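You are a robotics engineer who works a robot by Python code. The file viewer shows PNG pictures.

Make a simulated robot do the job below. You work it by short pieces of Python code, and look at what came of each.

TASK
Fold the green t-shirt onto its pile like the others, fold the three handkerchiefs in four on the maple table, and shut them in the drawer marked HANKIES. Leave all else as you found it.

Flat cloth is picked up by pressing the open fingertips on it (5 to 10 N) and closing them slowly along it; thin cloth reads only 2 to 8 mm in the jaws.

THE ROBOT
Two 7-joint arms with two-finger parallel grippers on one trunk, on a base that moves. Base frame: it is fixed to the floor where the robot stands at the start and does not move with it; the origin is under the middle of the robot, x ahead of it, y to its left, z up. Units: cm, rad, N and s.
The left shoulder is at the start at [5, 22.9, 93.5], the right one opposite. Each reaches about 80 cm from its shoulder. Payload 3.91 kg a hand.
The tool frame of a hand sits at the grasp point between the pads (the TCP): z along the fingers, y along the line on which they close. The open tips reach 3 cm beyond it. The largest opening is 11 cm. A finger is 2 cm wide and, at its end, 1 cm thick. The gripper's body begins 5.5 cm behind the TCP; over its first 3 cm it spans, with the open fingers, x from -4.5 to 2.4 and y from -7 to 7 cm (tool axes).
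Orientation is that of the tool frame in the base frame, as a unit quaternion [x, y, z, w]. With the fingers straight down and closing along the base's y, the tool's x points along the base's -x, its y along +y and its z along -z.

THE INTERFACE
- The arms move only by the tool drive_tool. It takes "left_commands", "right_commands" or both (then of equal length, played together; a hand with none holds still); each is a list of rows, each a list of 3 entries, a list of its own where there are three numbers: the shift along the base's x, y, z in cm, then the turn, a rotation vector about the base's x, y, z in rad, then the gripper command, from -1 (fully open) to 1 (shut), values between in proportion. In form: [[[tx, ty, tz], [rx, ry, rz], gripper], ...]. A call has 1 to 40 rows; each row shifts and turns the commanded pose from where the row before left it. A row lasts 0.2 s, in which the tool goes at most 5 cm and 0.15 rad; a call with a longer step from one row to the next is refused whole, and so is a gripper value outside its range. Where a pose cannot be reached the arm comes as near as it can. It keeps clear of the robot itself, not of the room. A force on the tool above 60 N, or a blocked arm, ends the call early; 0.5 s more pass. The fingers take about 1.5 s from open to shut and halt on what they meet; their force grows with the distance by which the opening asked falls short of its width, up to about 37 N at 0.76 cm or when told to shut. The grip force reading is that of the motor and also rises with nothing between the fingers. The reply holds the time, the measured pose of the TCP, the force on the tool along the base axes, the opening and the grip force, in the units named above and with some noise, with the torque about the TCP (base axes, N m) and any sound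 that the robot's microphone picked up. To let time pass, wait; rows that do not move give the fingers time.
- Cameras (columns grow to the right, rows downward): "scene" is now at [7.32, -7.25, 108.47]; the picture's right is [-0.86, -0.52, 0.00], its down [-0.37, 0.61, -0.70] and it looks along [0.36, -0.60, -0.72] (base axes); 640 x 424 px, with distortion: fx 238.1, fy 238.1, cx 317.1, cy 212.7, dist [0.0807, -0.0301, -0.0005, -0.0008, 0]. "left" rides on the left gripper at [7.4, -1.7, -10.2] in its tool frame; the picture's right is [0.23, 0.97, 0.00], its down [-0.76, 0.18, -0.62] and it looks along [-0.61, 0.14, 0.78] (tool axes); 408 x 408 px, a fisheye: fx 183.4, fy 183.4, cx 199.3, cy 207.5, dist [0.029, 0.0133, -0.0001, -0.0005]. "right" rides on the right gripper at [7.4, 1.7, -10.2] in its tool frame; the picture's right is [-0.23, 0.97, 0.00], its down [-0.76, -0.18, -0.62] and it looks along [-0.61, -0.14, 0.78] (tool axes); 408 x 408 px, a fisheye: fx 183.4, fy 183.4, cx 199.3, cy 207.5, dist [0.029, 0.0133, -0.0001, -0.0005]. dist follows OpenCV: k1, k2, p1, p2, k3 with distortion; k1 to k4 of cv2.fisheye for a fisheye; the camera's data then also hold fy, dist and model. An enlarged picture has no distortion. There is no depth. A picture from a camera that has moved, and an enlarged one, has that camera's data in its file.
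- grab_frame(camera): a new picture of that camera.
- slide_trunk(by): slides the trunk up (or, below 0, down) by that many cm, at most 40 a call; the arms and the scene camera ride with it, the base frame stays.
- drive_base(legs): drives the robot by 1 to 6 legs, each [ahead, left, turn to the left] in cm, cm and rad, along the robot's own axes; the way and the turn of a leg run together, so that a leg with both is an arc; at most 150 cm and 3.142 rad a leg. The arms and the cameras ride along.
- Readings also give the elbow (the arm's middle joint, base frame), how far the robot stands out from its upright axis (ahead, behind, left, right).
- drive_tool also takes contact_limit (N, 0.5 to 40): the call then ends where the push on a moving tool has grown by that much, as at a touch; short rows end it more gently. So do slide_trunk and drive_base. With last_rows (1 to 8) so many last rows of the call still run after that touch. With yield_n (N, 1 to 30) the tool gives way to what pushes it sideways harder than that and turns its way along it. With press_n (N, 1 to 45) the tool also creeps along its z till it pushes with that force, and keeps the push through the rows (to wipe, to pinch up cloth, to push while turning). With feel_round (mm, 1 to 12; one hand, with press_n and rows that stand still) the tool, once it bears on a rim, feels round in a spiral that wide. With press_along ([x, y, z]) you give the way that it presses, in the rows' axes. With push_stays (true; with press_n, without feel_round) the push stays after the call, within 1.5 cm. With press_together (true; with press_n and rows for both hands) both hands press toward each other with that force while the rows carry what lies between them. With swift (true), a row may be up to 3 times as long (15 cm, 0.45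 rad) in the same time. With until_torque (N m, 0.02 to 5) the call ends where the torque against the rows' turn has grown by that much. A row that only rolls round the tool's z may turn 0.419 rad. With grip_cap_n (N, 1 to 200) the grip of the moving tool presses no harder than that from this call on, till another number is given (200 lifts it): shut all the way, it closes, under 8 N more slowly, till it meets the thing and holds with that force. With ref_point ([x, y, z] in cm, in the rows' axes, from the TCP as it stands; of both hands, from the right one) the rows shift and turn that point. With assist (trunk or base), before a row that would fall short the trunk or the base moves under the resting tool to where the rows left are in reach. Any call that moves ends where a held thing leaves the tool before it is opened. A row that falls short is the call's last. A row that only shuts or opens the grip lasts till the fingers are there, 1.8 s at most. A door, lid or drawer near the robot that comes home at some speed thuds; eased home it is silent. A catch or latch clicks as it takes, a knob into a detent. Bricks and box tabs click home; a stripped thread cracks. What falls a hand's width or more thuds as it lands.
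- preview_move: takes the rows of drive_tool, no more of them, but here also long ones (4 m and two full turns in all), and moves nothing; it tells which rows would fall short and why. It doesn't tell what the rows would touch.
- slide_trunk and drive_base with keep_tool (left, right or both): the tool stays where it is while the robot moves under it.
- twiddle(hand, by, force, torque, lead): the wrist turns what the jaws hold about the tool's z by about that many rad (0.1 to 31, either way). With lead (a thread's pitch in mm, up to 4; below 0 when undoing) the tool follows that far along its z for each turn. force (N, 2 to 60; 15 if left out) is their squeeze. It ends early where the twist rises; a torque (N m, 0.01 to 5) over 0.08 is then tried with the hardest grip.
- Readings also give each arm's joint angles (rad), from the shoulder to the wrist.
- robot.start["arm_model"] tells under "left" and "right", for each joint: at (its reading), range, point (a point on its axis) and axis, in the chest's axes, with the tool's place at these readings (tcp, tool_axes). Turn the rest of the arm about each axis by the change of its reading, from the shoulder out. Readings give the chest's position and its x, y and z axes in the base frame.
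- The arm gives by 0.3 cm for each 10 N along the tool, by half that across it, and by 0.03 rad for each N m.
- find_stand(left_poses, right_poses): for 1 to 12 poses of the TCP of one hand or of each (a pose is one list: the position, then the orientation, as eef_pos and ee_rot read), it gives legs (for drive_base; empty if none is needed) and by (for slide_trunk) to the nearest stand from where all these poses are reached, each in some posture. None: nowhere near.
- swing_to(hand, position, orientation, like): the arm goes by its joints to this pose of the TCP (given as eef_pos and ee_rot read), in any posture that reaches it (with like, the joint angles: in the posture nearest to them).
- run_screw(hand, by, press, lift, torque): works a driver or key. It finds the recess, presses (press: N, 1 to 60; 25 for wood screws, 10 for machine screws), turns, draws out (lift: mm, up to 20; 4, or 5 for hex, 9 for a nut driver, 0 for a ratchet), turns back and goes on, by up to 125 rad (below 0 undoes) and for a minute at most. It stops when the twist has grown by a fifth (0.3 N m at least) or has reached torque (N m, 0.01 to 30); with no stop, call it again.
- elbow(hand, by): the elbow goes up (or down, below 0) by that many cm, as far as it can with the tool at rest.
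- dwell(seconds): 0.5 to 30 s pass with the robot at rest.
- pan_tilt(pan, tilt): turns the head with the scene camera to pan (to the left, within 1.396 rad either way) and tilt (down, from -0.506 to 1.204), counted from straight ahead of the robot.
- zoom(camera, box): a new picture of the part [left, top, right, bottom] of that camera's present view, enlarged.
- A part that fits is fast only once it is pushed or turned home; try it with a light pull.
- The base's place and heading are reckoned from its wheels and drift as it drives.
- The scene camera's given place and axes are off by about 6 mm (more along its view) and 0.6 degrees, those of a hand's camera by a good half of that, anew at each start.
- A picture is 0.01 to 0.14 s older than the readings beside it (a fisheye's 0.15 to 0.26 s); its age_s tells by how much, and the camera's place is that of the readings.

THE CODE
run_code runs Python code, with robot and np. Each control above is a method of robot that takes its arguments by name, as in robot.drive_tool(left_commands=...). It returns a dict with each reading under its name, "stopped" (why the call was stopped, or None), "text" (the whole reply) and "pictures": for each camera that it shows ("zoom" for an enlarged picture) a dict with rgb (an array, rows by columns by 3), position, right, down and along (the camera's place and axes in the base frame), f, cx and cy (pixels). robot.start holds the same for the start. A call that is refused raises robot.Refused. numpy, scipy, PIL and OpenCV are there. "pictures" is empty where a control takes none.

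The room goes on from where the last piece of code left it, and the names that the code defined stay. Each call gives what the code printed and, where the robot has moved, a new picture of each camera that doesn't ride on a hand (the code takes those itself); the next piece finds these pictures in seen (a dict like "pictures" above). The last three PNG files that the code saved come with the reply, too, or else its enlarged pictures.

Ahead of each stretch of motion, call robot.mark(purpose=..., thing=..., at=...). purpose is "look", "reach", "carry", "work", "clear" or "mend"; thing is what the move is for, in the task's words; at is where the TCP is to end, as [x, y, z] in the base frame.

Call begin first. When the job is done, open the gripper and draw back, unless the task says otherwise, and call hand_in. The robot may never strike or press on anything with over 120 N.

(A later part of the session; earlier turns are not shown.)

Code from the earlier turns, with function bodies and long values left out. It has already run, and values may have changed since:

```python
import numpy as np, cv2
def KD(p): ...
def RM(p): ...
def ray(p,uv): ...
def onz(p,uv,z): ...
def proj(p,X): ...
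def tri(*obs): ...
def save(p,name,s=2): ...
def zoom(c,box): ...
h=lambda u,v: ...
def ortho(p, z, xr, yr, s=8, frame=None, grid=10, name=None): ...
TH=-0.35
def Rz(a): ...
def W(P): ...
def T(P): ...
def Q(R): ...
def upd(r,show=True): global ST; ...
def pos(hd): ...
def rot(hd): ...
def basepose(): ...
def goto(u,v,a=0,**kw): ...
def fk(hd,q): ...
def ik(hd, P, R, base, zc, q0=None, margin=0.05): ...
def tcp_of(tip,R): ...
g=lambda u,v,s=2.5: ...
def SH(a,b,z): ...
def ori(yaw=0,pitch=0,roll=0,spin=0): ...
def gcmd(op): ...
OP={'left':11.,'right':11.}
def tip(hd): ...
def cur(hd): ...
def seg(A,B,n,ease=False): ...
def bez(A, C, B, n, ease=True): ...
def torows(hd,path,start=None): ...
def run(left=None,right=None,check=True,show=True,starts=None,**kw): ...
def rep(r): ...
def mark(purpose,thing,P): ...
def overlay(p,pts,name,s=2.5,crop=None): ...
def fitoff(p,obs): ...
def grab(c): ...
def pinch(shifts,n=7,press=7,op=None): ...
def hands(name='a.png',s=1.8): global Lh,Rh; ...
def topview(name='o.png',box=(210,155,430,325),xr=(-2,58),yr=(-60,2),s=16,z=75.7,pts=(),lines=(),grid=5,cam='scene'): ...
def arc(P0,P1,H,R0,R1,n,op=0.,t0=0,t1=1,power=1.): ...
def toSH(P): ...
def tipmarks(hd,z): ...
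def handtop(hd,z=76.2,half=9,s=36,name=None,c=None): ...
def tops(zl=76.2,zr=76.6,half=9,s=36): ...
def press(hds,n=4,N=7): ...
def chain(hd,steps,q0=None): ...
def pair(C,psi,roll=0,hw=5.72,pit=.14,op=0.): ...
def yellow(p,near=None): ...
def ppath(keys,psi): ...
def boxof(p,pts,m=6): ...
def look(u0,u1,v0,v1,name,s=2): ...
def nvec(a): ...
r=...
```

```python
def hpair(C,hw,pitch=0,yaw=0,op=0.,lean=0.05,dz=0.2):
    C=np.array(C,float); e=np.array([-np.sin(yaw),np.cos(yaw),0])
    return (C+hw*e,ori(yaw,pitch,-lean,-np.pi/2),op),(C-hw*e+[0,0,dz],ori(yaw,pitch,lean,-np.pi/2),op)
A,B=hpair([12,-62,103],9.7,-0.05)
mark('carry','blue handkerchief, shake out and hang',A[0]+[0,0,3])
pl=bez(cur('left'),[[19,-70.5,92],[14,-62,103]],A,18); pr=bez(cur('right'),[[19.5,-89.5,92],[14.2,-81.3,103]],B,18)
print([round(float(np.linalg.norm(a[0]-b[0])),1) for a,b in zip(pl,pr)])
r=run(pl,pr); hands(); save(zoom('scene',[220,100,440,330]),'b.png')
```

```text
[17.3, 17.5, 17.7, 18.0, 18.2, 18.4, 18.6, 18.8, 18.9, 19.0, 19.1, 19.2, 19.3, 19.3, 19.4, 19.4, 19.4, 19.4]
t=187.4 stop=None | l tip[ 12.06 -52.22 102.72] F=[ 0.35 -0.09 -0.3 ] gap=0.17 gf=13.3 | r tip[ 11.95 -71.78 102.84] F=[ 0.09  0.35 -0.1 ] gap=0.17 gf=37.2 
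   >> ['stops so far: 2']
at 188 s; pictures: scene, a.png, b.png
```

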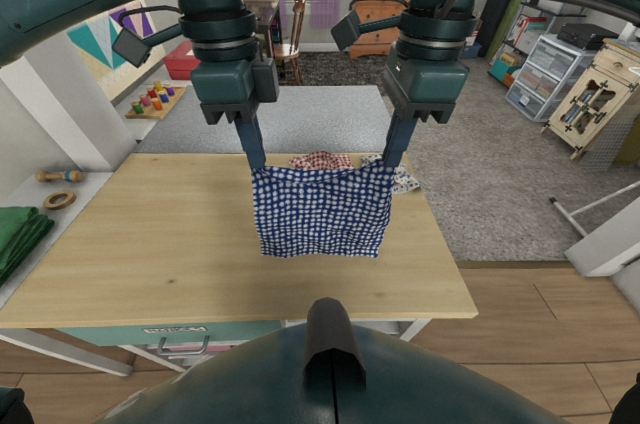

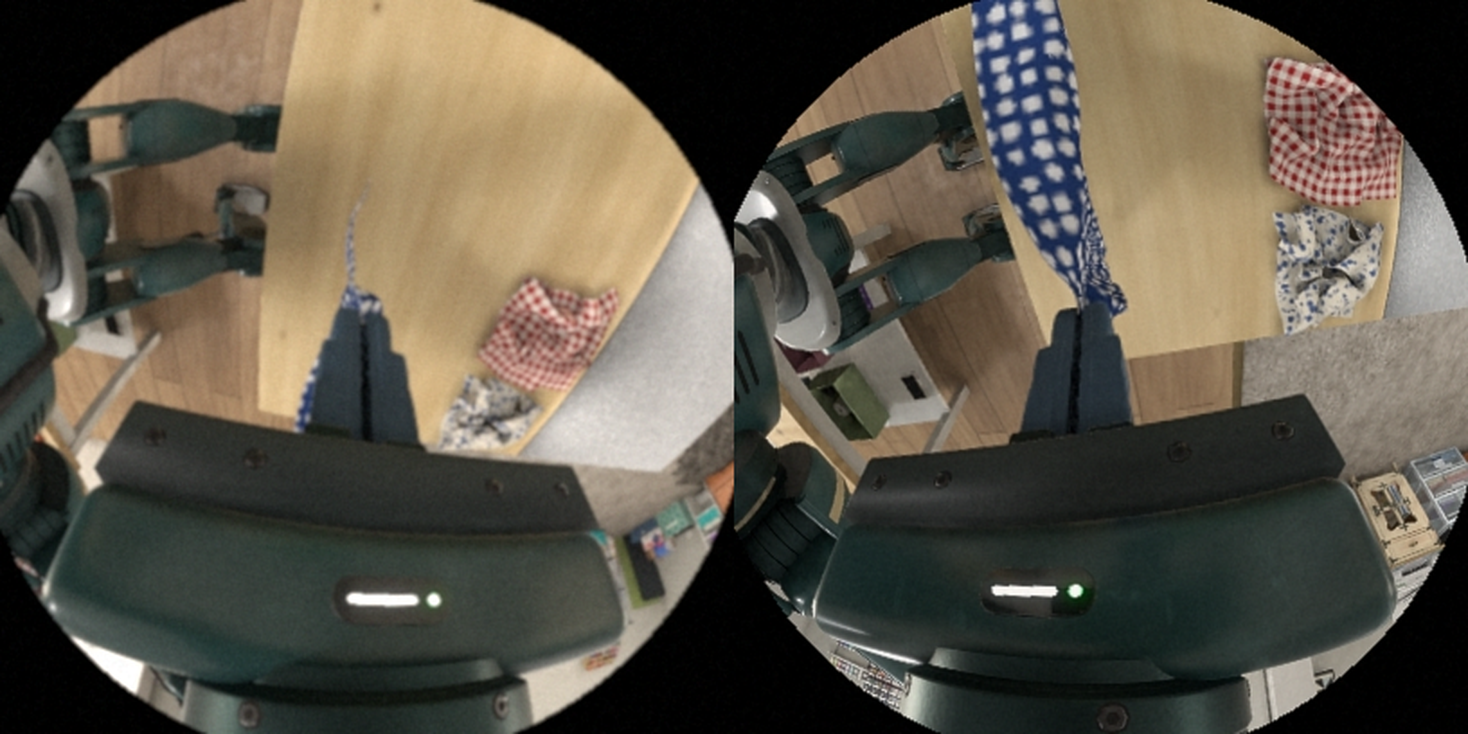

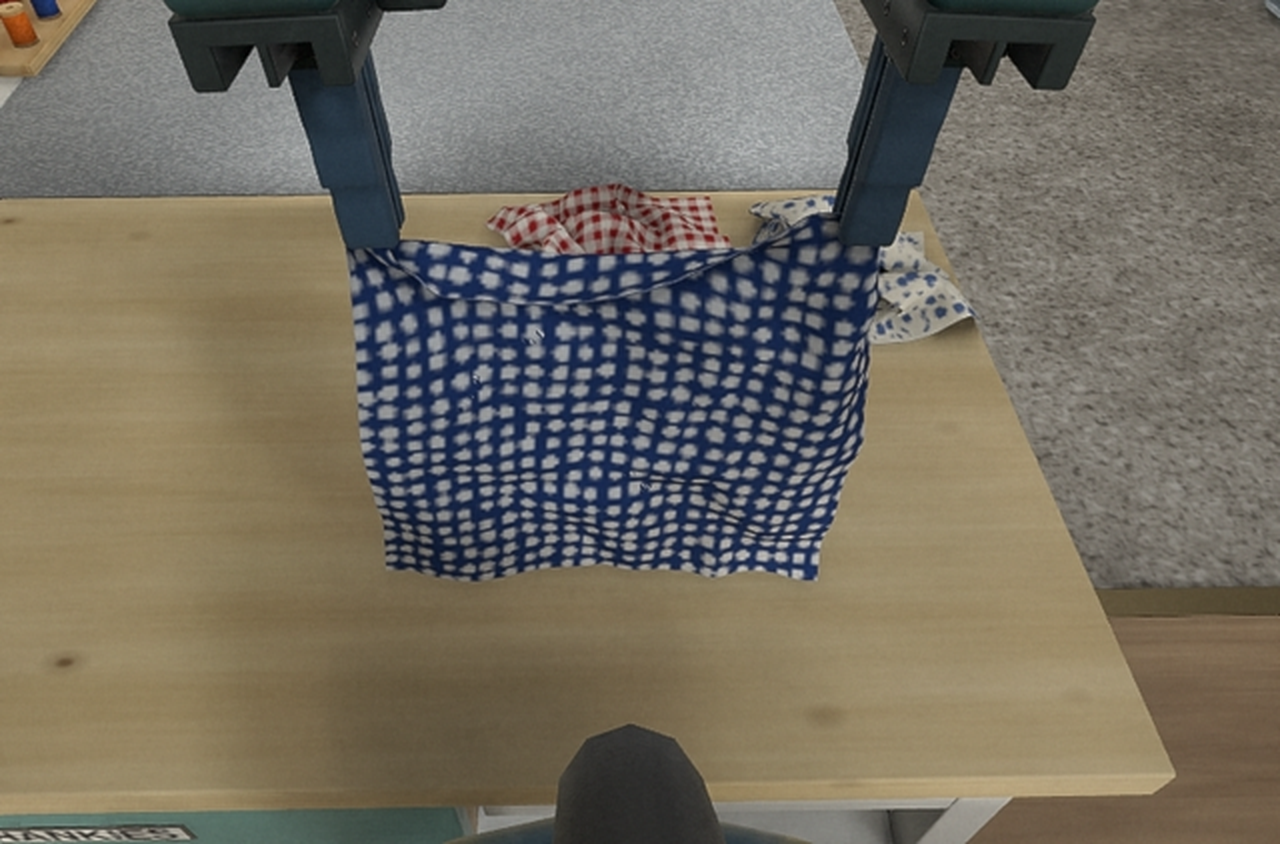

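```python
Z=zoom('scene',[220,100,440,330])
def onu(p,uv,u):
    d=ray(p,uv)@Rz(TH); o=T(p['position']); return o+d*((u-o[0])/d[:,0])[:,None]
for u in(11,12,13): print(u,onu(Z,[h(386,567),h(817,580),h(349,250),h(880,247)],u).round(1).tolist())
Lz=zoom('left',[150,80,250,180]); save(Lz,'a.png',2)
```

```text
11 [[11.0, -49.4, 79.5], [11.0, -74.7, 78.1], [11.0, -52.0, 102.5], [11.0, -72.5, 102.7]]
12 [[12.0, -48.9, 77.8], [12.0, -75.2, 76.4], [12.0, -51.7, 101.8], [12.0, -72.9, 101.9]]
13 [[13.0, -48.5, 76.2], [13.0, -75.7, 74.7], [13.0, -51.3, 101.0], [13.0, -73.3, 101.1]]
at 188 s; pictures: a.png
```

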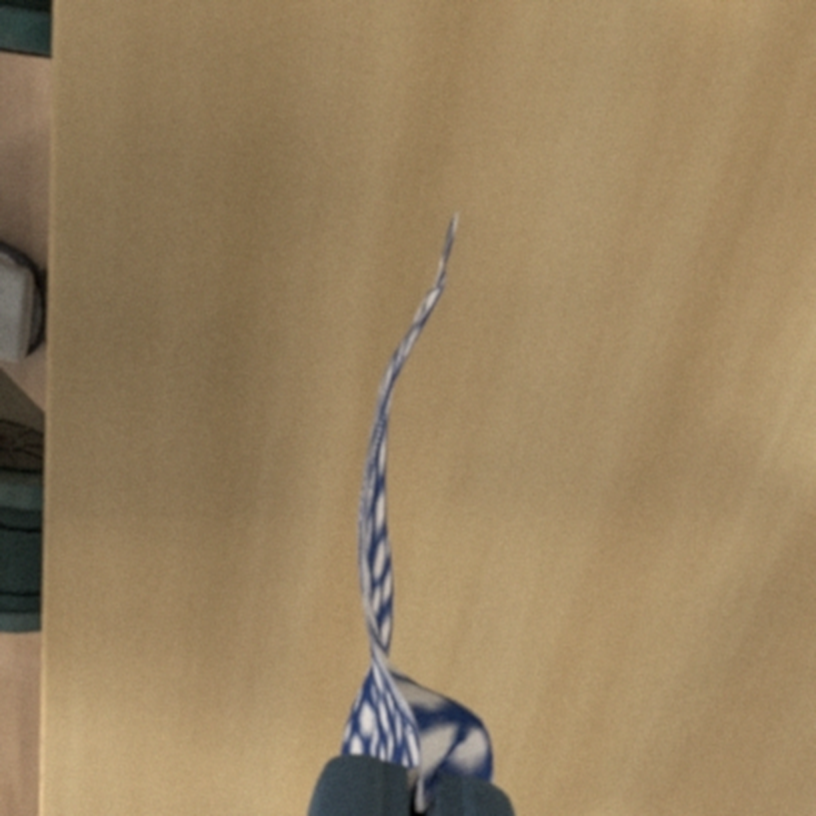

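```python
def hkeys(keys,ns,smooth=True):
    # keys: (C,hw,pitch,yaw)
    K=[np.r_[k[0],k[1],k[2],k[3] if len(k)>3 else 0] for k in keys]; S=[K[0]]
    for a,b,n in zip(K[:-1],K[1:],ns): S+=[a+(b-a)*i/n for i in range(1,n+1)]
    S=np.array(S)
    if smooth: S[1:-1]=0.25*S[:-2]+0.5*S[1:-1]+0.25*S[2:]
    P=[hpair(s[:3],s[3],s[4],s[5]) for s in S[1:]]
    return [p[0] for p in P],[p[1] for p in P]
def hnow():
    a,b=tip('left'),tip('right'); C=(a+b)/2; C[2]-=0.1; z=Rz(TH).T@rot('left')[:,2]
    return (C,np.linalg.norm((a-b)[:2])/2,float(np.arctan2(z[0],-z[2])),float(np.arctan2(-(a-b)[0],(a-b)[1])))
vC=-57
pl,pr=hkeys([hnow(),([-2.5,vC,103],11.5,-.3),([-3,vC,99],11.6,-.3),([10,vC,95],11.6,-.3),([23,vC,86],11.6,-.35)],[6,2,7,9])
mark('carry','blue handkerchief, lay it out flat',pl[-1][0]+[1,0,3])
r=run(pl,pr); hands(); Z=topview(z=76.1,box=(220,170,420,330),xr=(-2,32),yr=(-76,-38),s=26,grid=2)
```

```text
t=193.2 stop=None | l tip[ 22.88 -45.84  86.05] F=[ 0.22 -9.93  0.  ] gap=0.17 gf=13.9 | r tip[ 22.77 -68.02  86.27] F=[-0.39 10.4   0.4 ] gap=0.17 gf=36.4 
   >> ['stops so far: 2']
at 193 s; pictures: scene, a.png, o.png
```

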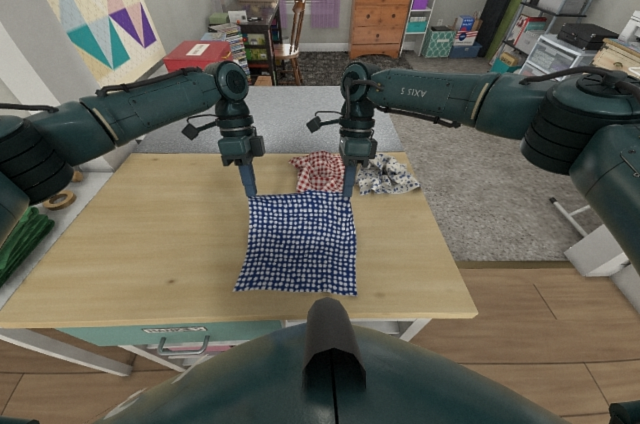

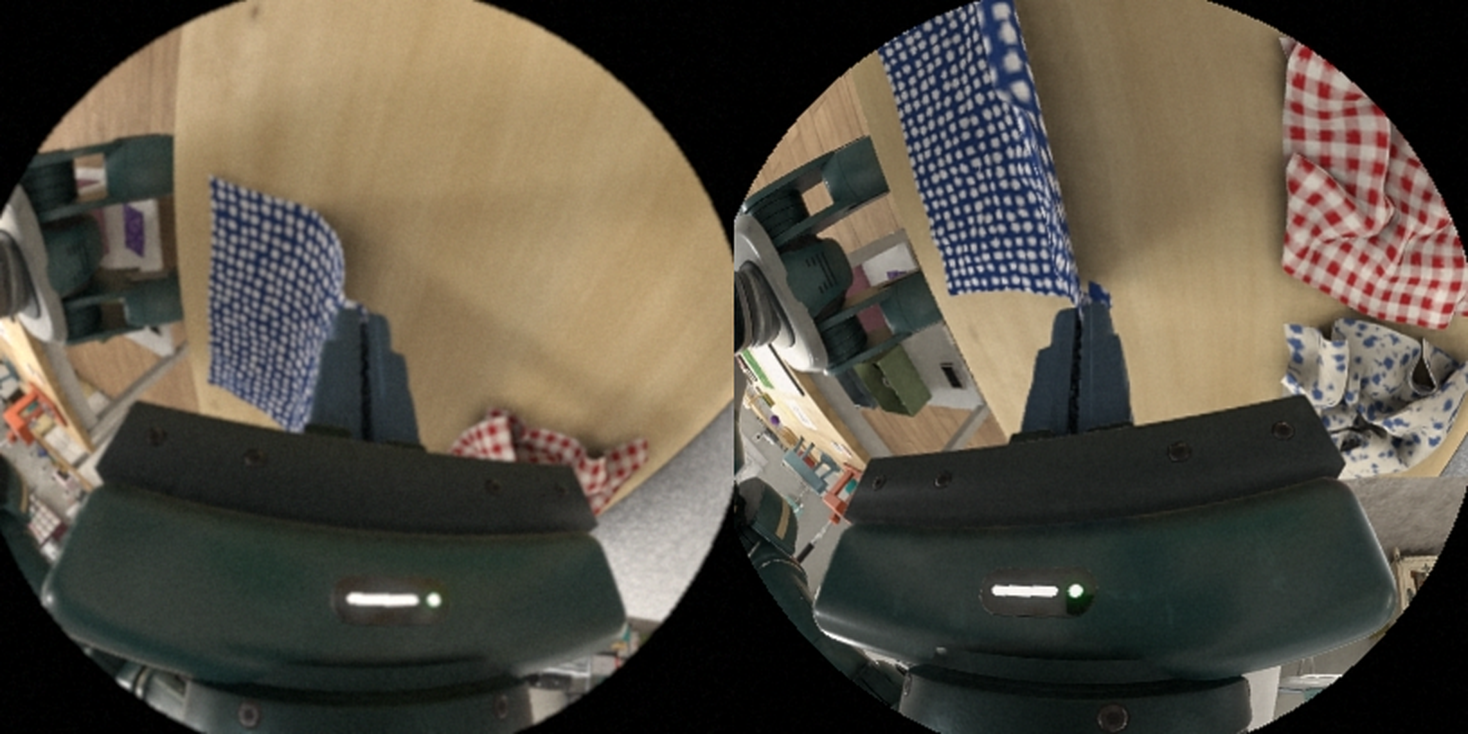

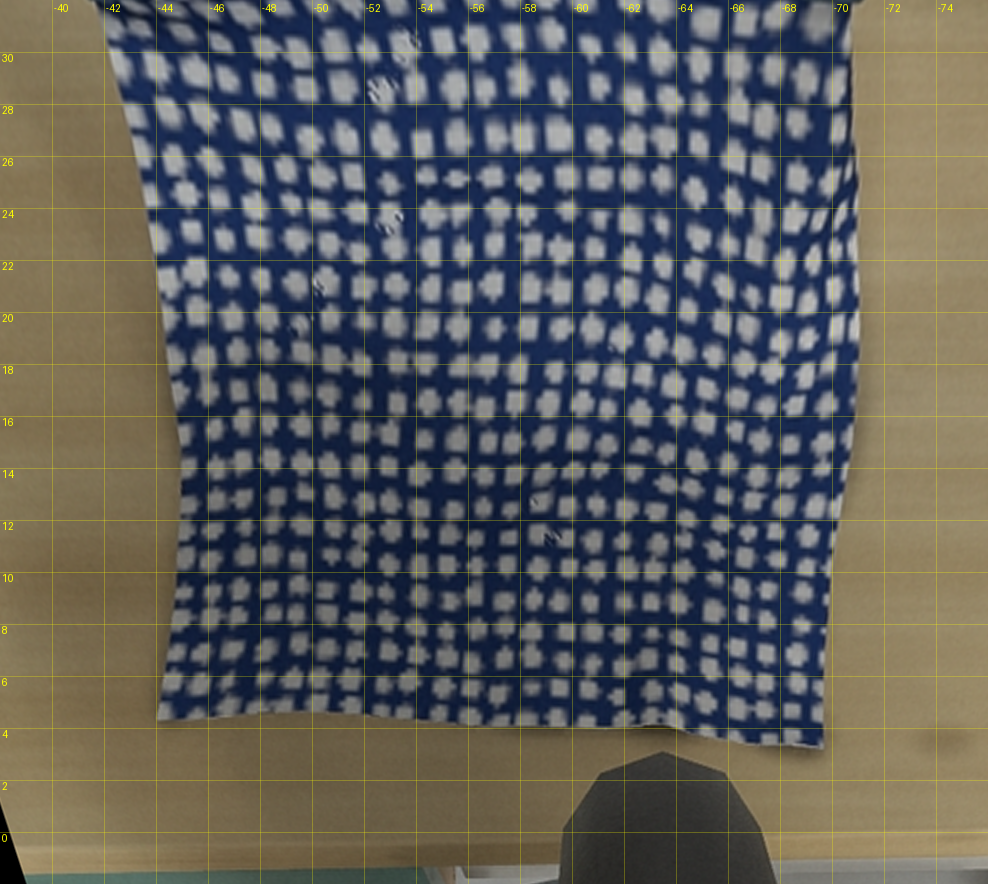

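```python
st={'left':pl[-1],'right':pr[-1]}
pl,pr=hkeys([([23,vC,86],11.6,-.35,0),([21.5,vC,86.6],10.75,-.25,0),([16.8,vC+.3,87],10.75,.1,-.02),([5.5,vC+.5,77.4],10.75,.62,-.045)],[2,4,11])
mark('work','blue handkerchief, fold in half',pl[-1][0]+[-2,0,2.4])
r=run(pl,pr,starts=st); hands(); Z=topview(z=76.3,box=(200,190,420,330),xr=(-2,24),yr=(-76,-38),s=26,grid=2)
```

```text
PREVIEW left hand would fall short: row 17 (row 17: joint 4 at its end (1 is at the shoulder); short by 1.4 cm and 0.052 rad; the last pose is in reach with the trunk moved by 5.0 cm; with assist the robot looks for a place from which the rows are in reach)
Traceback (most recent call last):
  File "code74", line 5, in <module>
    r=run(pl,pr,starts=st); hands(); Z=topview(z=76.3,box=(200,190,420,330),xr=(-2,24),yr=(-76,-38),s=26,grid=2)
  File "code13", line 42, in run
    if check!='warn': raise Exception('not in reach')
                      ^^^^^^^^^^^^^^^^^^^^^^^^^^^^^^^
Exception: not in reach
at 193 s; pictures: scene
```

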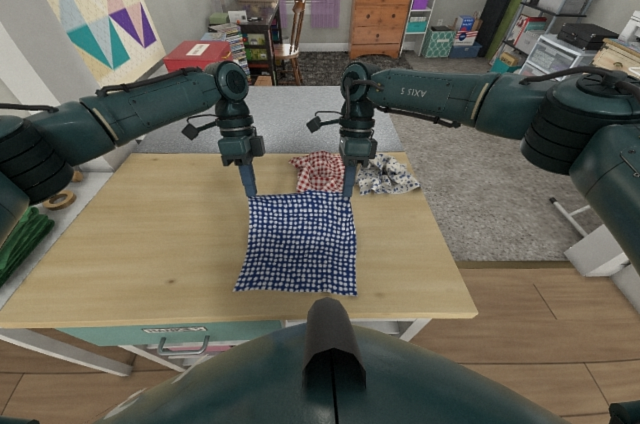

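```python
pl,pr=hkeys([([23,vC,86],11.6,-.35,0),([21.5,vC,86.6],10.75,-.25,0),([16.8,vC+.3,87],10.75,.1,-.02),([5.6,vC+.5,77.4],10.75,.48,-.045)],[2,4,11])
r=run(pl,pr,starts=st); hands(); Z=topview(z=76.3,box=(200,190,420,330),xr=(-2,24),yr=(-76,-38),s=26,grid=2)
```

```text
t=197.0 stop=None | l tip[  6.04 -45.73  77.38] F=[ 0.43 -0.59 -0.1 ] gap=0.17 gf=13.6 | r tip[  5.07 -67.29  77.59] F=[ 0.77  0.81 -0.8 ] gap=0.17 gf=36.8 
   >> ['stops so far: 2']
at 197 s; pictures: scene, a.png, o.png
```

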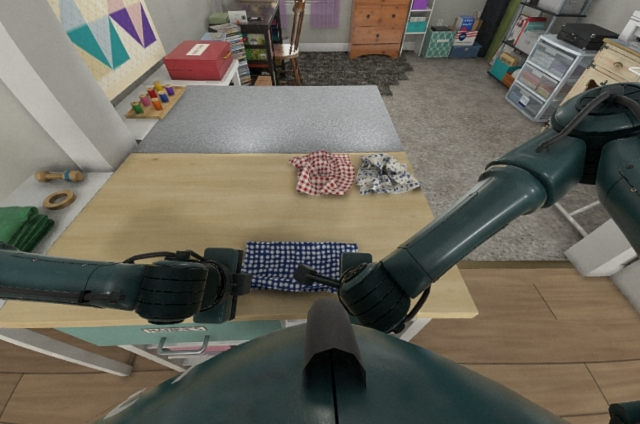

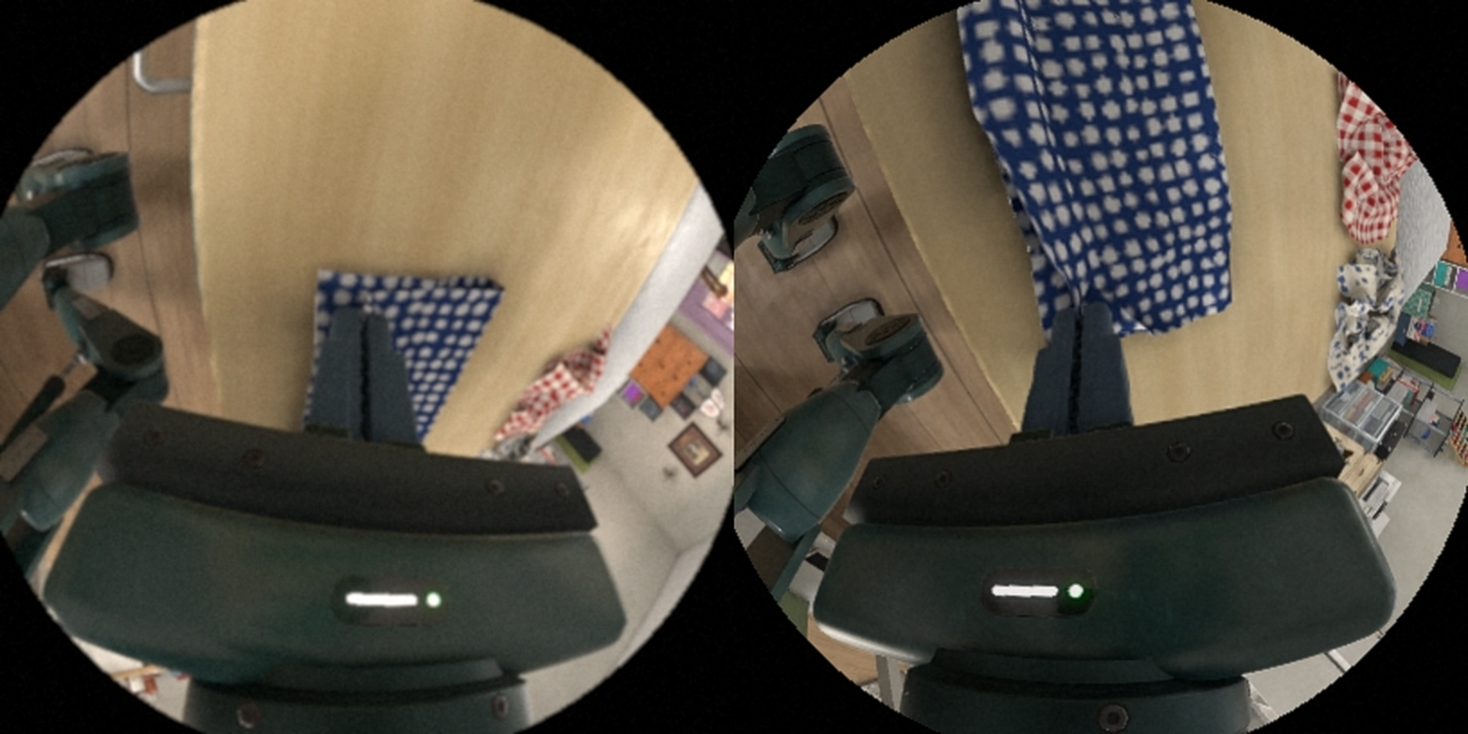

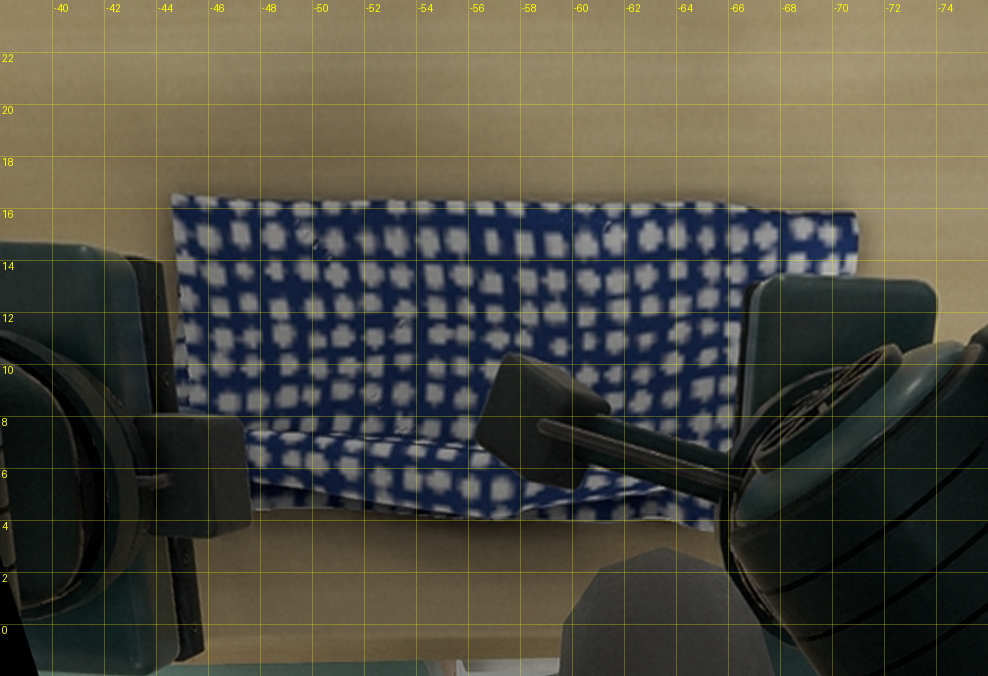

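```python
C,hw,p_,y_=hnow()
A=hpair(C+[-1.0,0,0.1],hw,.42,y_,op=2.2); B=hpair(C+[-2.3,0,2.5],hw,.25,y_,op=2.6); D=hpair(C+[-0.5,0,8],hw+1,.05,y_,op=3.2)
pl=seg(cur('left'),A[0],3)+seg(A[0],B[0],2)+seg(B[0],D[0],3); pr=seg(cur('right'),A[1],3)+seg(A[1],B[1],2)+seg(B[1],D[1],3)
mark('clear','blue handkerchief',D[0][0]+[0,0,3])
r=run(pl,pr); hands(); Z=topview(z=76.3,box=(200,190,420,330),xr=(-2,24),yr=(-76,-38),s=26,grid=2)
def prev2(keysL,keysR,n=5):
    a={}
    for hd,keys in(('left',keysL),('right',keysR)):
        P=[];c=cur(hd)
        for k in keys: P+=seg(c,k,n); c=k
        a[hd+'_commands']=torows(hd,P)
    return robot.preview_move(**a)['text']
def fold2keys(near,v0,v1,un=5.8,uf=14.0,lean=.2,endroll=.3):
    sg=np.sign(v1-v0); out={}
    for hd in('left','right'):
        u,p,sp=(un,lean,0) if hd==near else (uf,-lean,-np.pi)
        sp0=-np.pi/2
        out[hd]=[(np.array([u+(-3 if hd==near else 3),v0+(8 if hd=='left' else -8),87]),ori(0,p,0,(sp+sp0)/2),3.2),(np.array([u,v0,80]),ori(0,p,sg*.03,sp),3.2),(np.array([u,v0,76]),ori(0,p,sg*.03,sp),3.2),(np.array([u,(v0+v1)/2,87]),ori(0,p,-sg*.1,sp),0),(np.array([u,v1,77.5]),ori(0,p,-sg*endroll,sp),0)]
    return out['left'],out['right']
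for near in('left','right'):
    for v0,v1 in((-69.5,-45.5),(-44.5,-68.5)):
        print(near,v0,v1,prev2(*fold2keys(near,v0,v1)))
```

```text
t=199.2 stop=None | l tip[  5.6  -44.72  85.32] F=[ 0.22 -0.03 -0.2 ] gap=3.27 gf=0.2 | r tip[  4.61 -68.29  85.6 ] F=[ 0.27  0.42 -0.2 ] gap=3.04 gf=0.1 
   >> ['stops so far: 2']
left -69.5 -45.5 right hand would fall short: row 24, 25 (row 24: joint 2 at its end (1 is at the shoulder); short by 1.5 cm and 0.017 rad; no clear posture reaches the last pose from here; it does with the base 0.0 cm ahead and 10.0 to the left; it does with the tool turned by [0.489, -0.175, -0.105] rad about the base axes; with assist the robot looks for a place from which the rows are in reach)
left -44.5 -68.5 left hand would fall short: row 4, 5, 6, 7 (row 4: joint 4 at its end (1 is at the shoulder); short by 0.5 cm and 0.035 rad; no clear posture reaches the last pose from here; it does with the base 10.0 cm ahead and 0.0 to the left and the trunk moved by 15.0; with assist the robot looks for a place from which the rows are in reach)
right hand would fall short: row 15 (row 15: joint 2 at its end (1 is at the shoulder); short by 0.8 cm and 0.0 rad; another posture of the arm reaches the last pose; with assist the robot looks for a place from which the rows are in reach)
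right -69.5 -45.5 right hand would fall short: row 5, 25 (row 5: joint 4 at its end (1 is at the shoulder); short by 0.6 cm and 0.035 rad; no clear posture reaches the last pose from here; it does with the base 7.1 cm ahead and 7.1 to the left; with assist the robot looks for a place from which the rows are in reach)
right -44.5 -68.5 every row is in reach
at 199 s; pictures: scene, a.png, o.png
```

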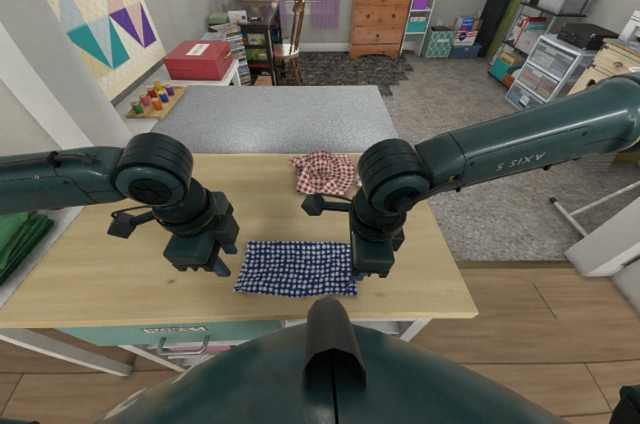

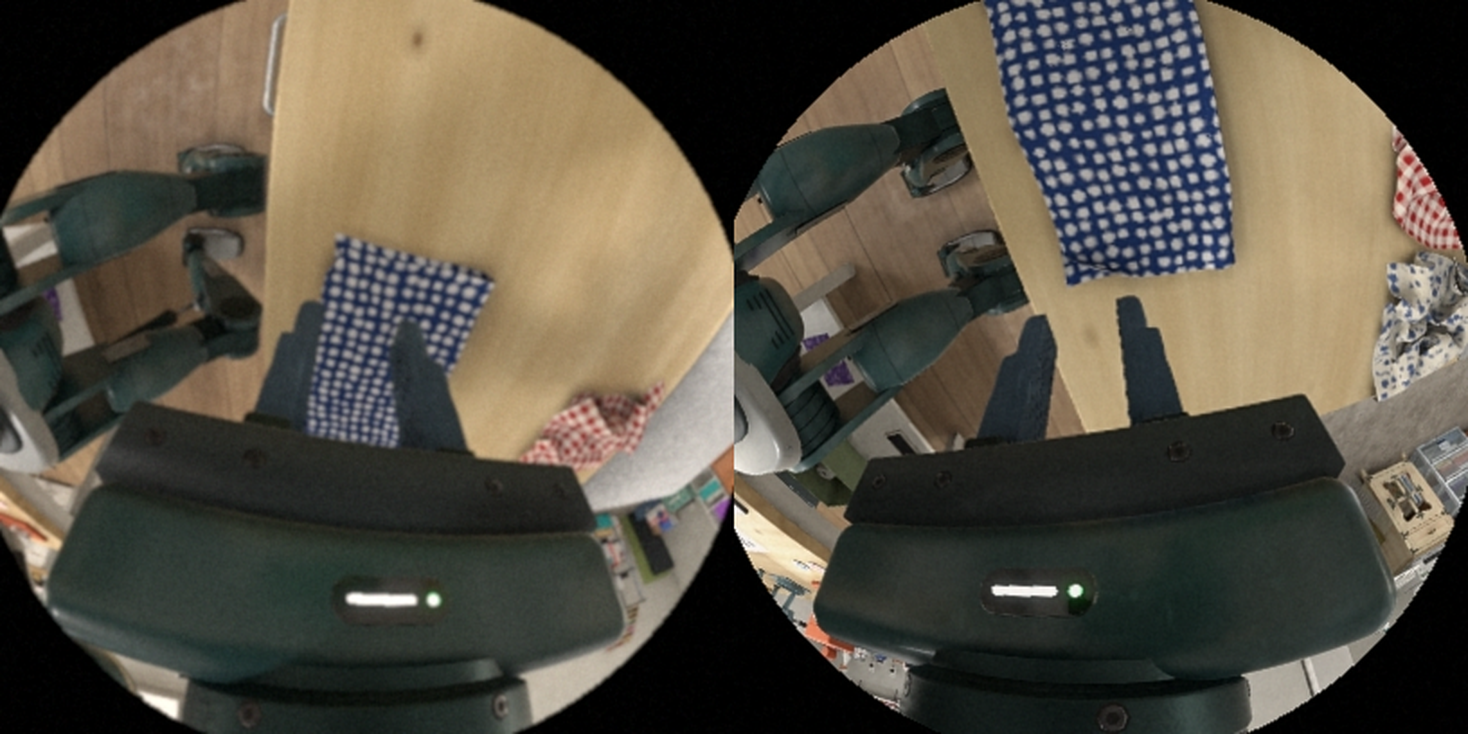

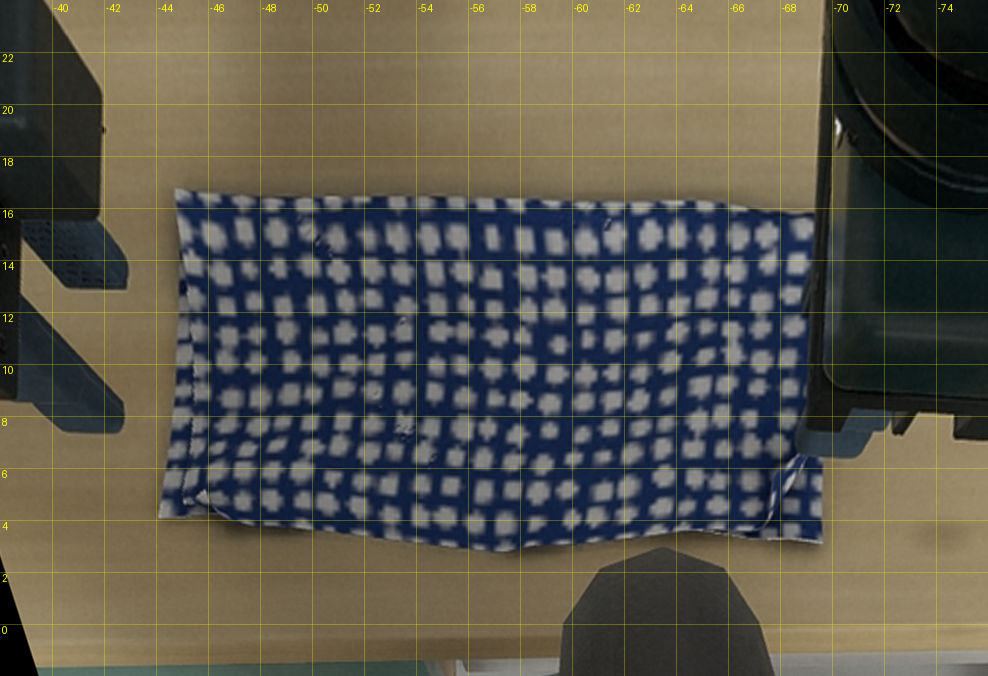

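```python
def hull(hd,pose):
    tp,R,op=pose; Rt=Rz(TH).T@R; P=[]
    for x in(-4.5,-1,2.6):
        for y in np.linspace(-7,7,8):
            for z in(-5.5,-8.5,-12): 
                if x==-4.5 and abs(y)>3.5: continue
                P.append([x,y,z])
    for x in(-2.6,):
        for y in(-7,7):
            for z in(-5.5,-8.5,-11): P.append([x,y,z])
    cy=-1.7 if hd=='left' else 1.7
    for dx in(-1.5,2.2):
        for dy in(-2,2):
            for dz in(-2.5,1): P.append([7.4+dx,cy+dy,-10.2+dz])
    for a in np.linspace(0,2*np.pi,12,endpoint=False):
        for z in(-15,-19,-23): P.append([5*np.cos(a),5*np.sin(a),z])
    for y in(-op/2-1,op/2+1):
        for x in(-1,1):
            for z in(3,0,-3): P.append([x,y,z])
    return np.array(tp)+(np.array(P)-[0,0,3])@Rt.T
def clear(pl,pr):
    from scipy.spatial.distance import cdist
    return [round(float(cdist(hull('left',a),hull('right',b)).min()),1) for a,b in zip(pl,pr)]
y2=0.03
RF=ori(y2,-.2,-.03,-np.pi); RN=ori(y2,.2,-.03,0)
gl=(np.array([14.6,-44.6,79.]),RF,3.6); gr=(np.array([6.4,-44.6,79.2]),RN,3.8)
ML=(np.array([15.5,-43,84.5]),ori(y2,-.17,-.03,-np.pi+.1),3.6); MR=(np.array([5.5,-55,85]),ori(y2,.15,-.03,-.1),3.8)
pl=seg(cur('left'),ML,11)+seg(ML,gl,6,True); pr=seg(cur('right'),MR,11)+bez(MR,[[5.8,-46,84]],gr,6)
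print(clear(pl,pr))
mark('reach','blue handkerchief, left corners',gr[0]+[0,0,3])
r=run(pl,pr); tops(76.2,76.4,half=7,s=46); hands()
```

```text
[9.0, 8.0, 7.5, 7.9, 7.5, 6.5, 6.4, 5.8, 5.1, 5.1, 5.9, 5.4, 4.0, 3.6, 3.2, 2.9, 2.7]
t=203.0 stop=None | l tip[ 14.55 -44.62  79.07] F=[ 0.16 -0.15 -0.1 ] gap=3.56 gf=0.1 | r tip[  6.35 -44.6   79.14] F=[ 0.48 -0.14 -0.3 ] gap=3.66 gf=0.0 
   >> ['stops so far: 2']
at 203 s; pictures: scene, o.png, a.png
```

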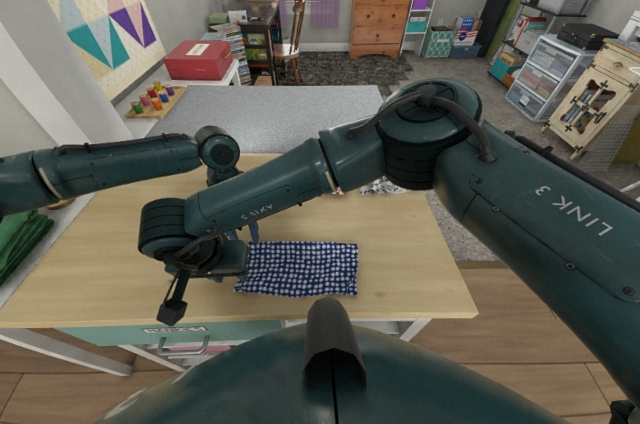

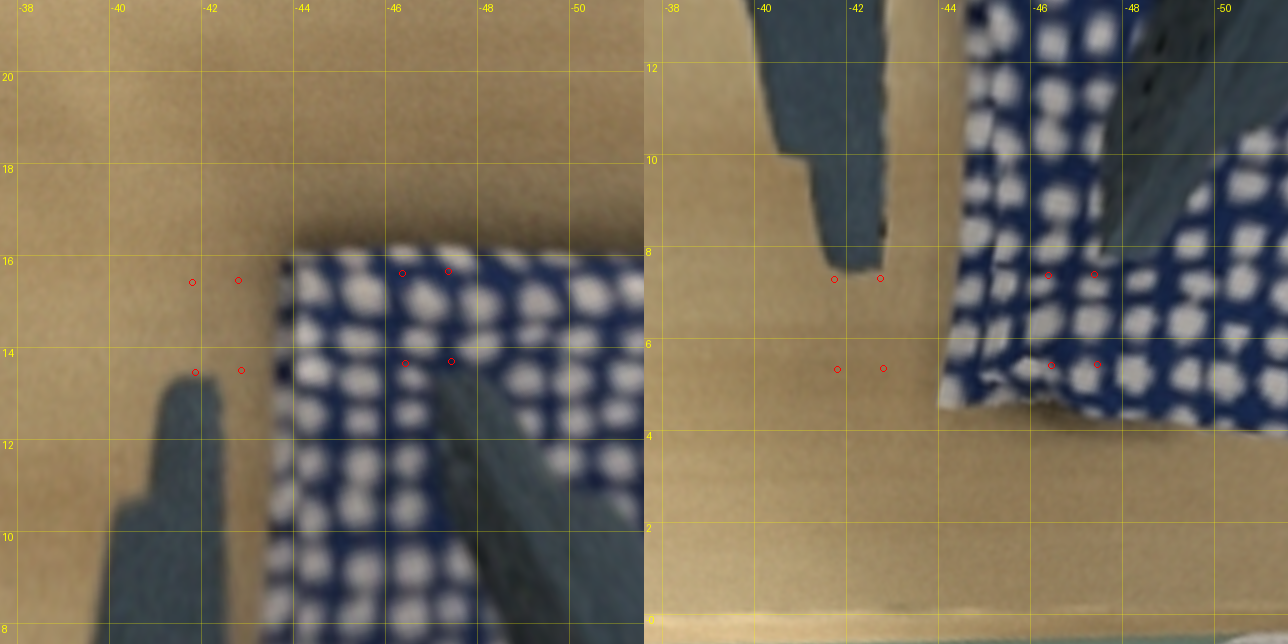

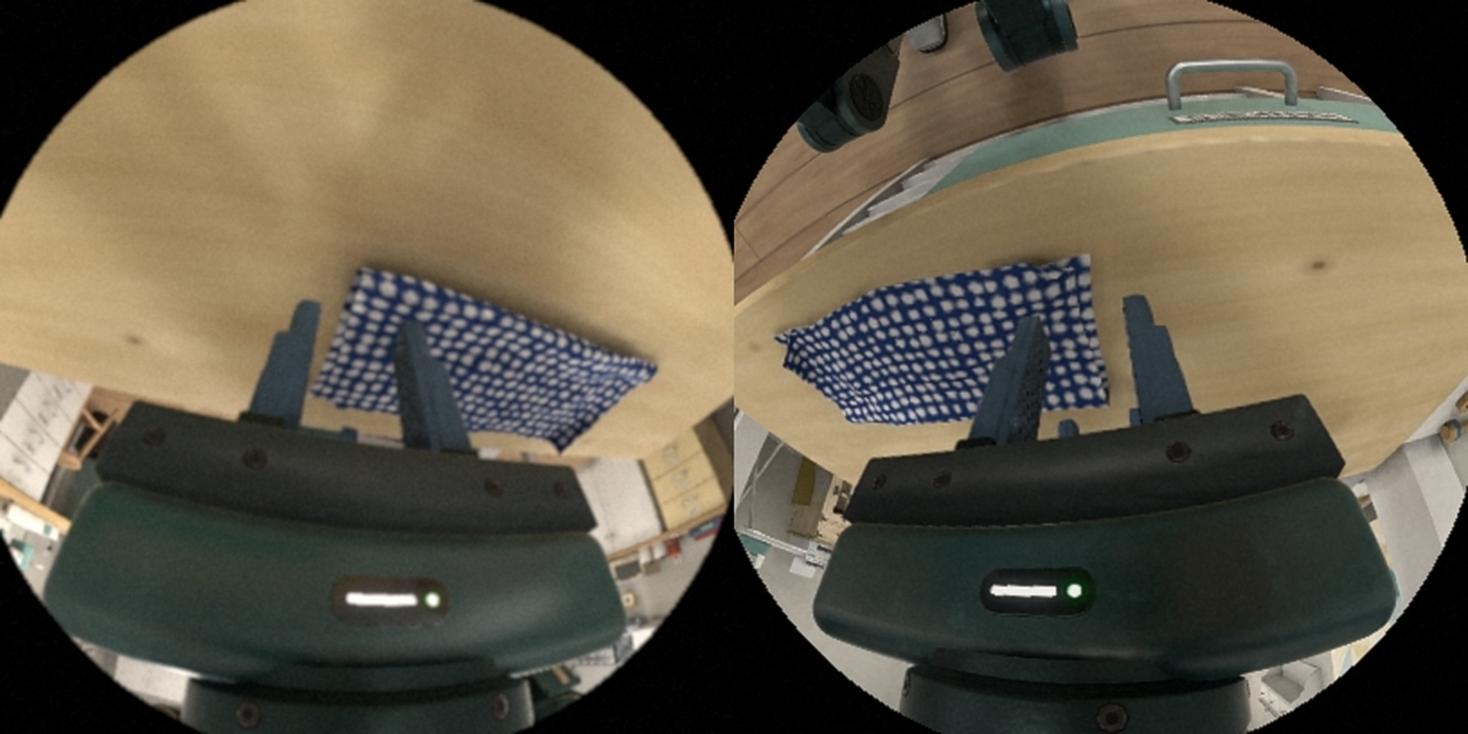

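```python
gl=(np.array([14.5,-44.1,76.7]),RF,3.6); gr=(np.array([6.5,-44.9,76.9]),RN,3.8)
mark('work','blue handkerchief, pinch left corners',gr[0]+[0,-1.5,2.3])
r=run(seg(cur('left'),gl,3),seg(cur('right'),gr,3))
r=press(['left','right'],5,6)
dv=np.array([np.sin(y2),-np.cos(y2),0])
r=pinch({'left':1.55*dv,'right':1.65*dv},n=6,press=6); hands()
Lz=zoom('left',[150,130,250,230]);Rz_=zoom('right',[140,130,240,230]); save(np.hstack([Lz['rgb'],Rz_['rgb']]),'b.png',1.6)
```

```text
t=204.1 stop=None | l tip[ 14.56 -44.1   76.72] F=[0.32 0.01 0.  ] gap=3.56 gf=0.1 | r tip[  6.48 -44.91  76.92] F=[ 0.4   0.36 -0.5 ] gap=3.66 gf=0.0 
   >> ['stops so far: 2']
t=205.3 stop=None | l tip[ 14.54 -44.13  76.2 ] F=[-0.79  0.99  6.3 ] gap=3.56 gf=0.1 | r tip[  6.44 -44.9   76.17] F=[ 0.49 -0.46  7.3 ] gap=3.66 gf=0.4 
   >> ['stops so far: 2']
t=207.3 stop=None | l tip[ 14.61 -45.61  76.26] F=[0.44 1.12 4.6 ] gap=0.73 gf=14.1 | r tip[  6.51 -46.45  76.24] F=[-0.47  1.    4.6 ] gap=0.17 gf=36.8 
   >> ['stops so far: 2']
at 207 s; pictures: scene, a.png, b.png
```

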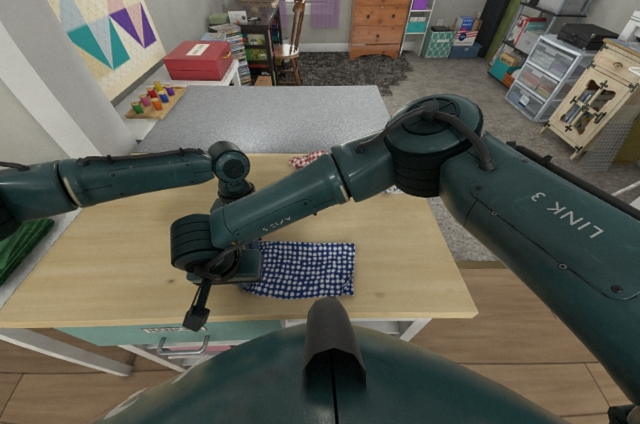

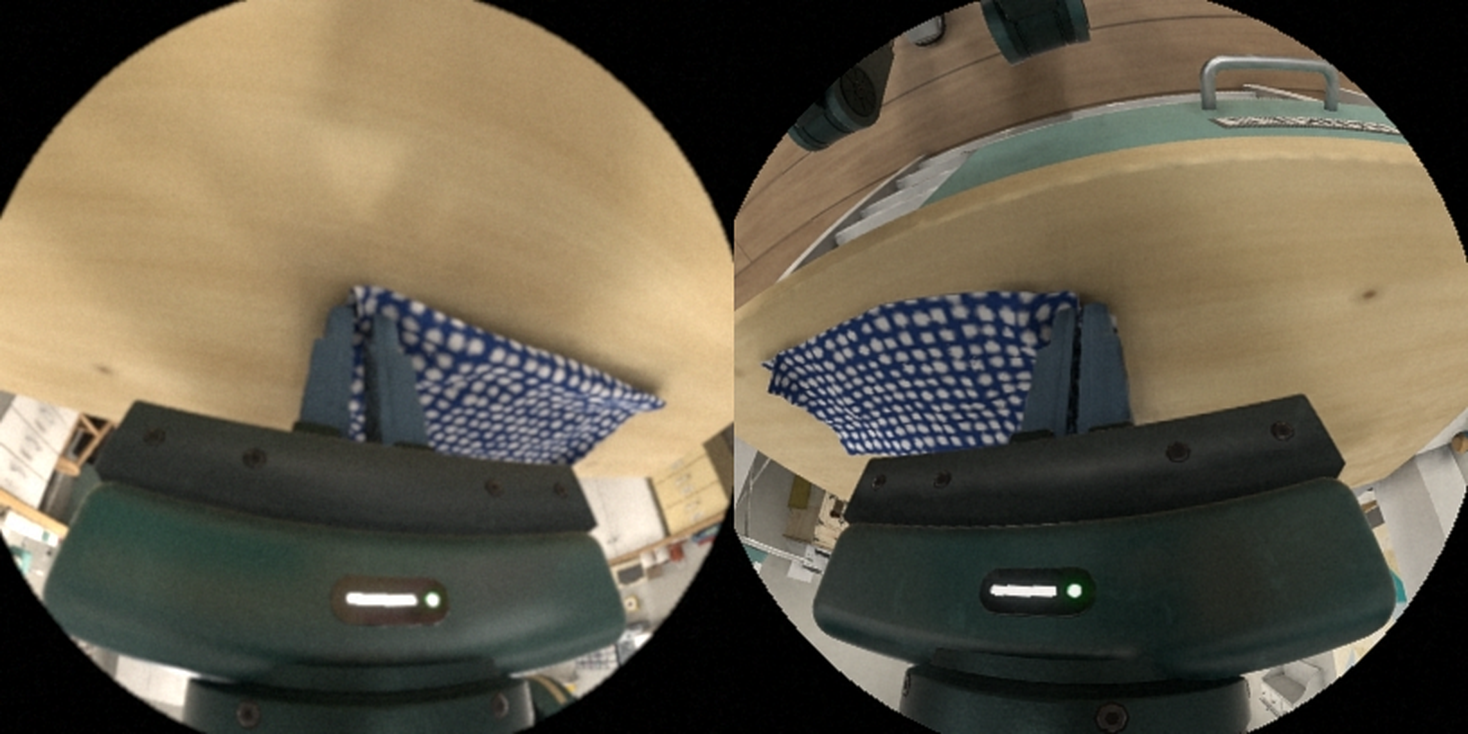

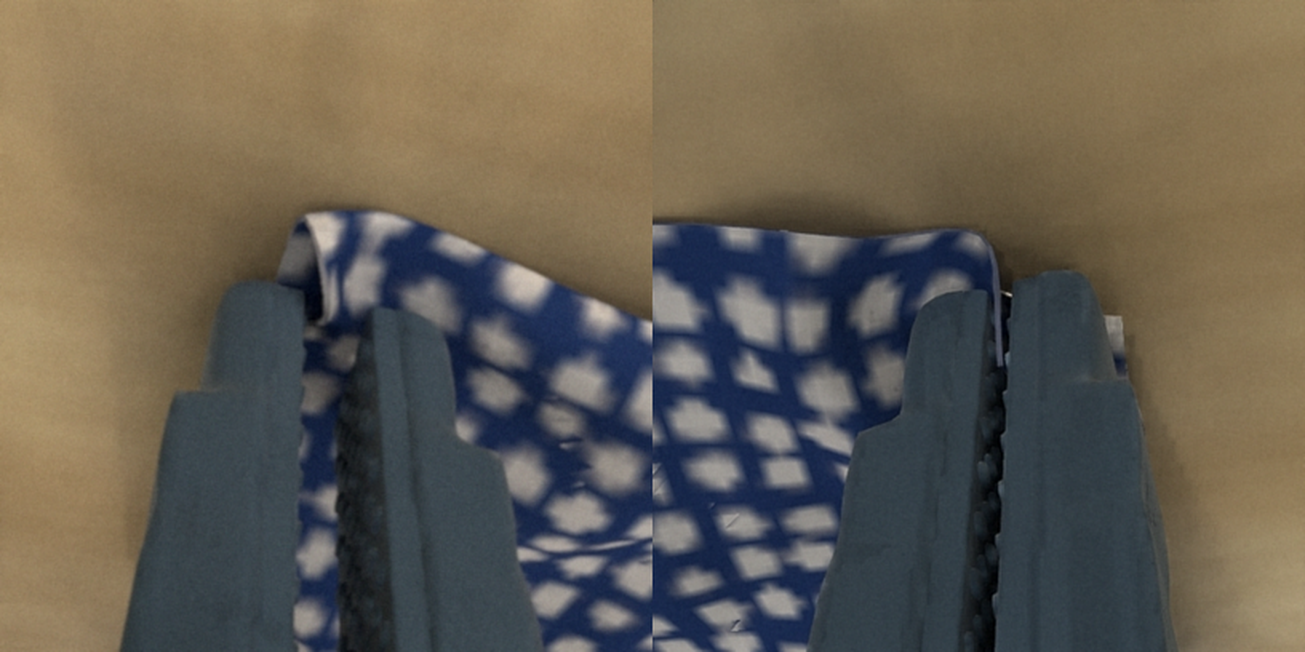

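```python
mark('mend','blue handkerchief, close left jaws on the corner',tip('left')+[0,0,3])
r=upd(robot.drive_tool(left_commands=[[[0,0,0],[0,0,0],1]],grip_cap_n=200))
```

```text
t=207.6 stop=None | l tip[ 14.6  -45.63  76.26] F=[0.31 1.18 4.4 ] gap=0.73 gf=14.4 | r tip[  6.51 -46.45  76.24] F=[-0.16  1.01  4.4 ] gap=0.17 gf=36.9 
   >> ['stops so far: 2']
at 208 s; pictures: scene
```

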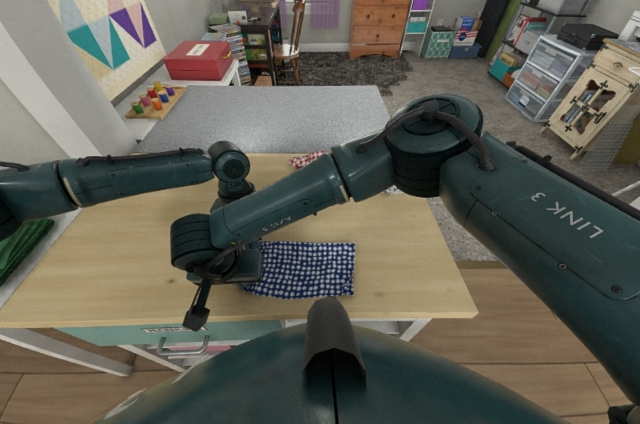

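```python
RN=ori(y2,.2,-.065,0)
mark('mend','blue handkerchief, regrip near corner',[6.5,-46.4,79.2])
A=(np.array([6.5,-45.9,77.3]),RN,2.4); B=(np.array([6.5,-45.0,77.1]),RN,3.8); D=(np.array([6.5,-45.0,76.8]),RN,3.8)
r=run(None,seg(cur('right'),A,2)+seg(A,B,2)+seg(B,D,1))
save(zoom('right',[130,120,250,240]),'c.png',2)
r=press(['right'],4,6)
def pinch2(shifts,press=6,ops=None,extra=None):
    a={}
    for hd,sh in shifts.items():
        o=OP[hd]; seq=list(np.linspace(o,1.5,5)[1:])+[0,0,0]; prev=o; rows=[]
        for x in seq:
            rows.append([(Rz(TH)@np.array(sh,float)*(prev-x)/o).tolist(),[0,0,0],gcmd(x)]); prev=x
        a[hd+'_commands']=rows; OP[hd]=0.
    return upd(robot.drive_tool(**a,press_n=press,press_along=[0,0,-1]))
r=pinch2({'right':1.65*dv})
r=upd(robot.drive_tool(left_commands=[[[0,0,0.05],[0,0,0],gcmd(1.5)],[[0,0,0],[0,0,0],1]]))
def jaws(name='b.png'):
    Lz=zoom('left',[150,130,250,230]);Rz_=zoom('right',[140,130,240,230]); save(np.hstack([Lz['rgb'],Rz_['rgb']]),name,1.6)
jaws()
```

```text
t=209.0 stop=None | l tip[ 14.61 -45.62  76.27] F=[0.48 1.03 5.2 ] gap=0.73 gf=15.0 | r tip[  6.53 -45.13  76.59] F=[ 0.63  0.02 -0.3 ] gap=3.8 gf=0.1 
   >> ['stops so far: 2']
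t=209.9 stop=None | l tip[ 14.61 -45.62  76.26] F=[-0.34  0.94  6.4 ] gap=0.73 gf=14.0 | r tip[  6.51 -45.11  76.22] F=[ 0.59 -1.91  8.2 ] gap=3.8 gf=0.0 
   >> ['stops so far: 2']
t=211.5 stop=None | l tip[ 14.62 -45.62  76.26] F=[-0.18  0.79  6.3 ] gap=0.73 gf=13.3 | r tip[  6.54 -46.69  76.23] F=[0.4  1.53 6.2 ] gap=0.17 gf=37.0 
   >> ['stops so far: 2']
t=217.1 stop=None | l tip[ 14.64 -45.66  76.27] F=[0.38 0.14 4.4 ] gap=0.76 gf=9.1 | r tip[  6.54 -46.7   76.22] F=[0.25 1.37 6.1 ] gap=0.17 gf=36.7 
   >> ['stops so far: 2']
at 217 s; pictures: scene, c.png, b.png
```

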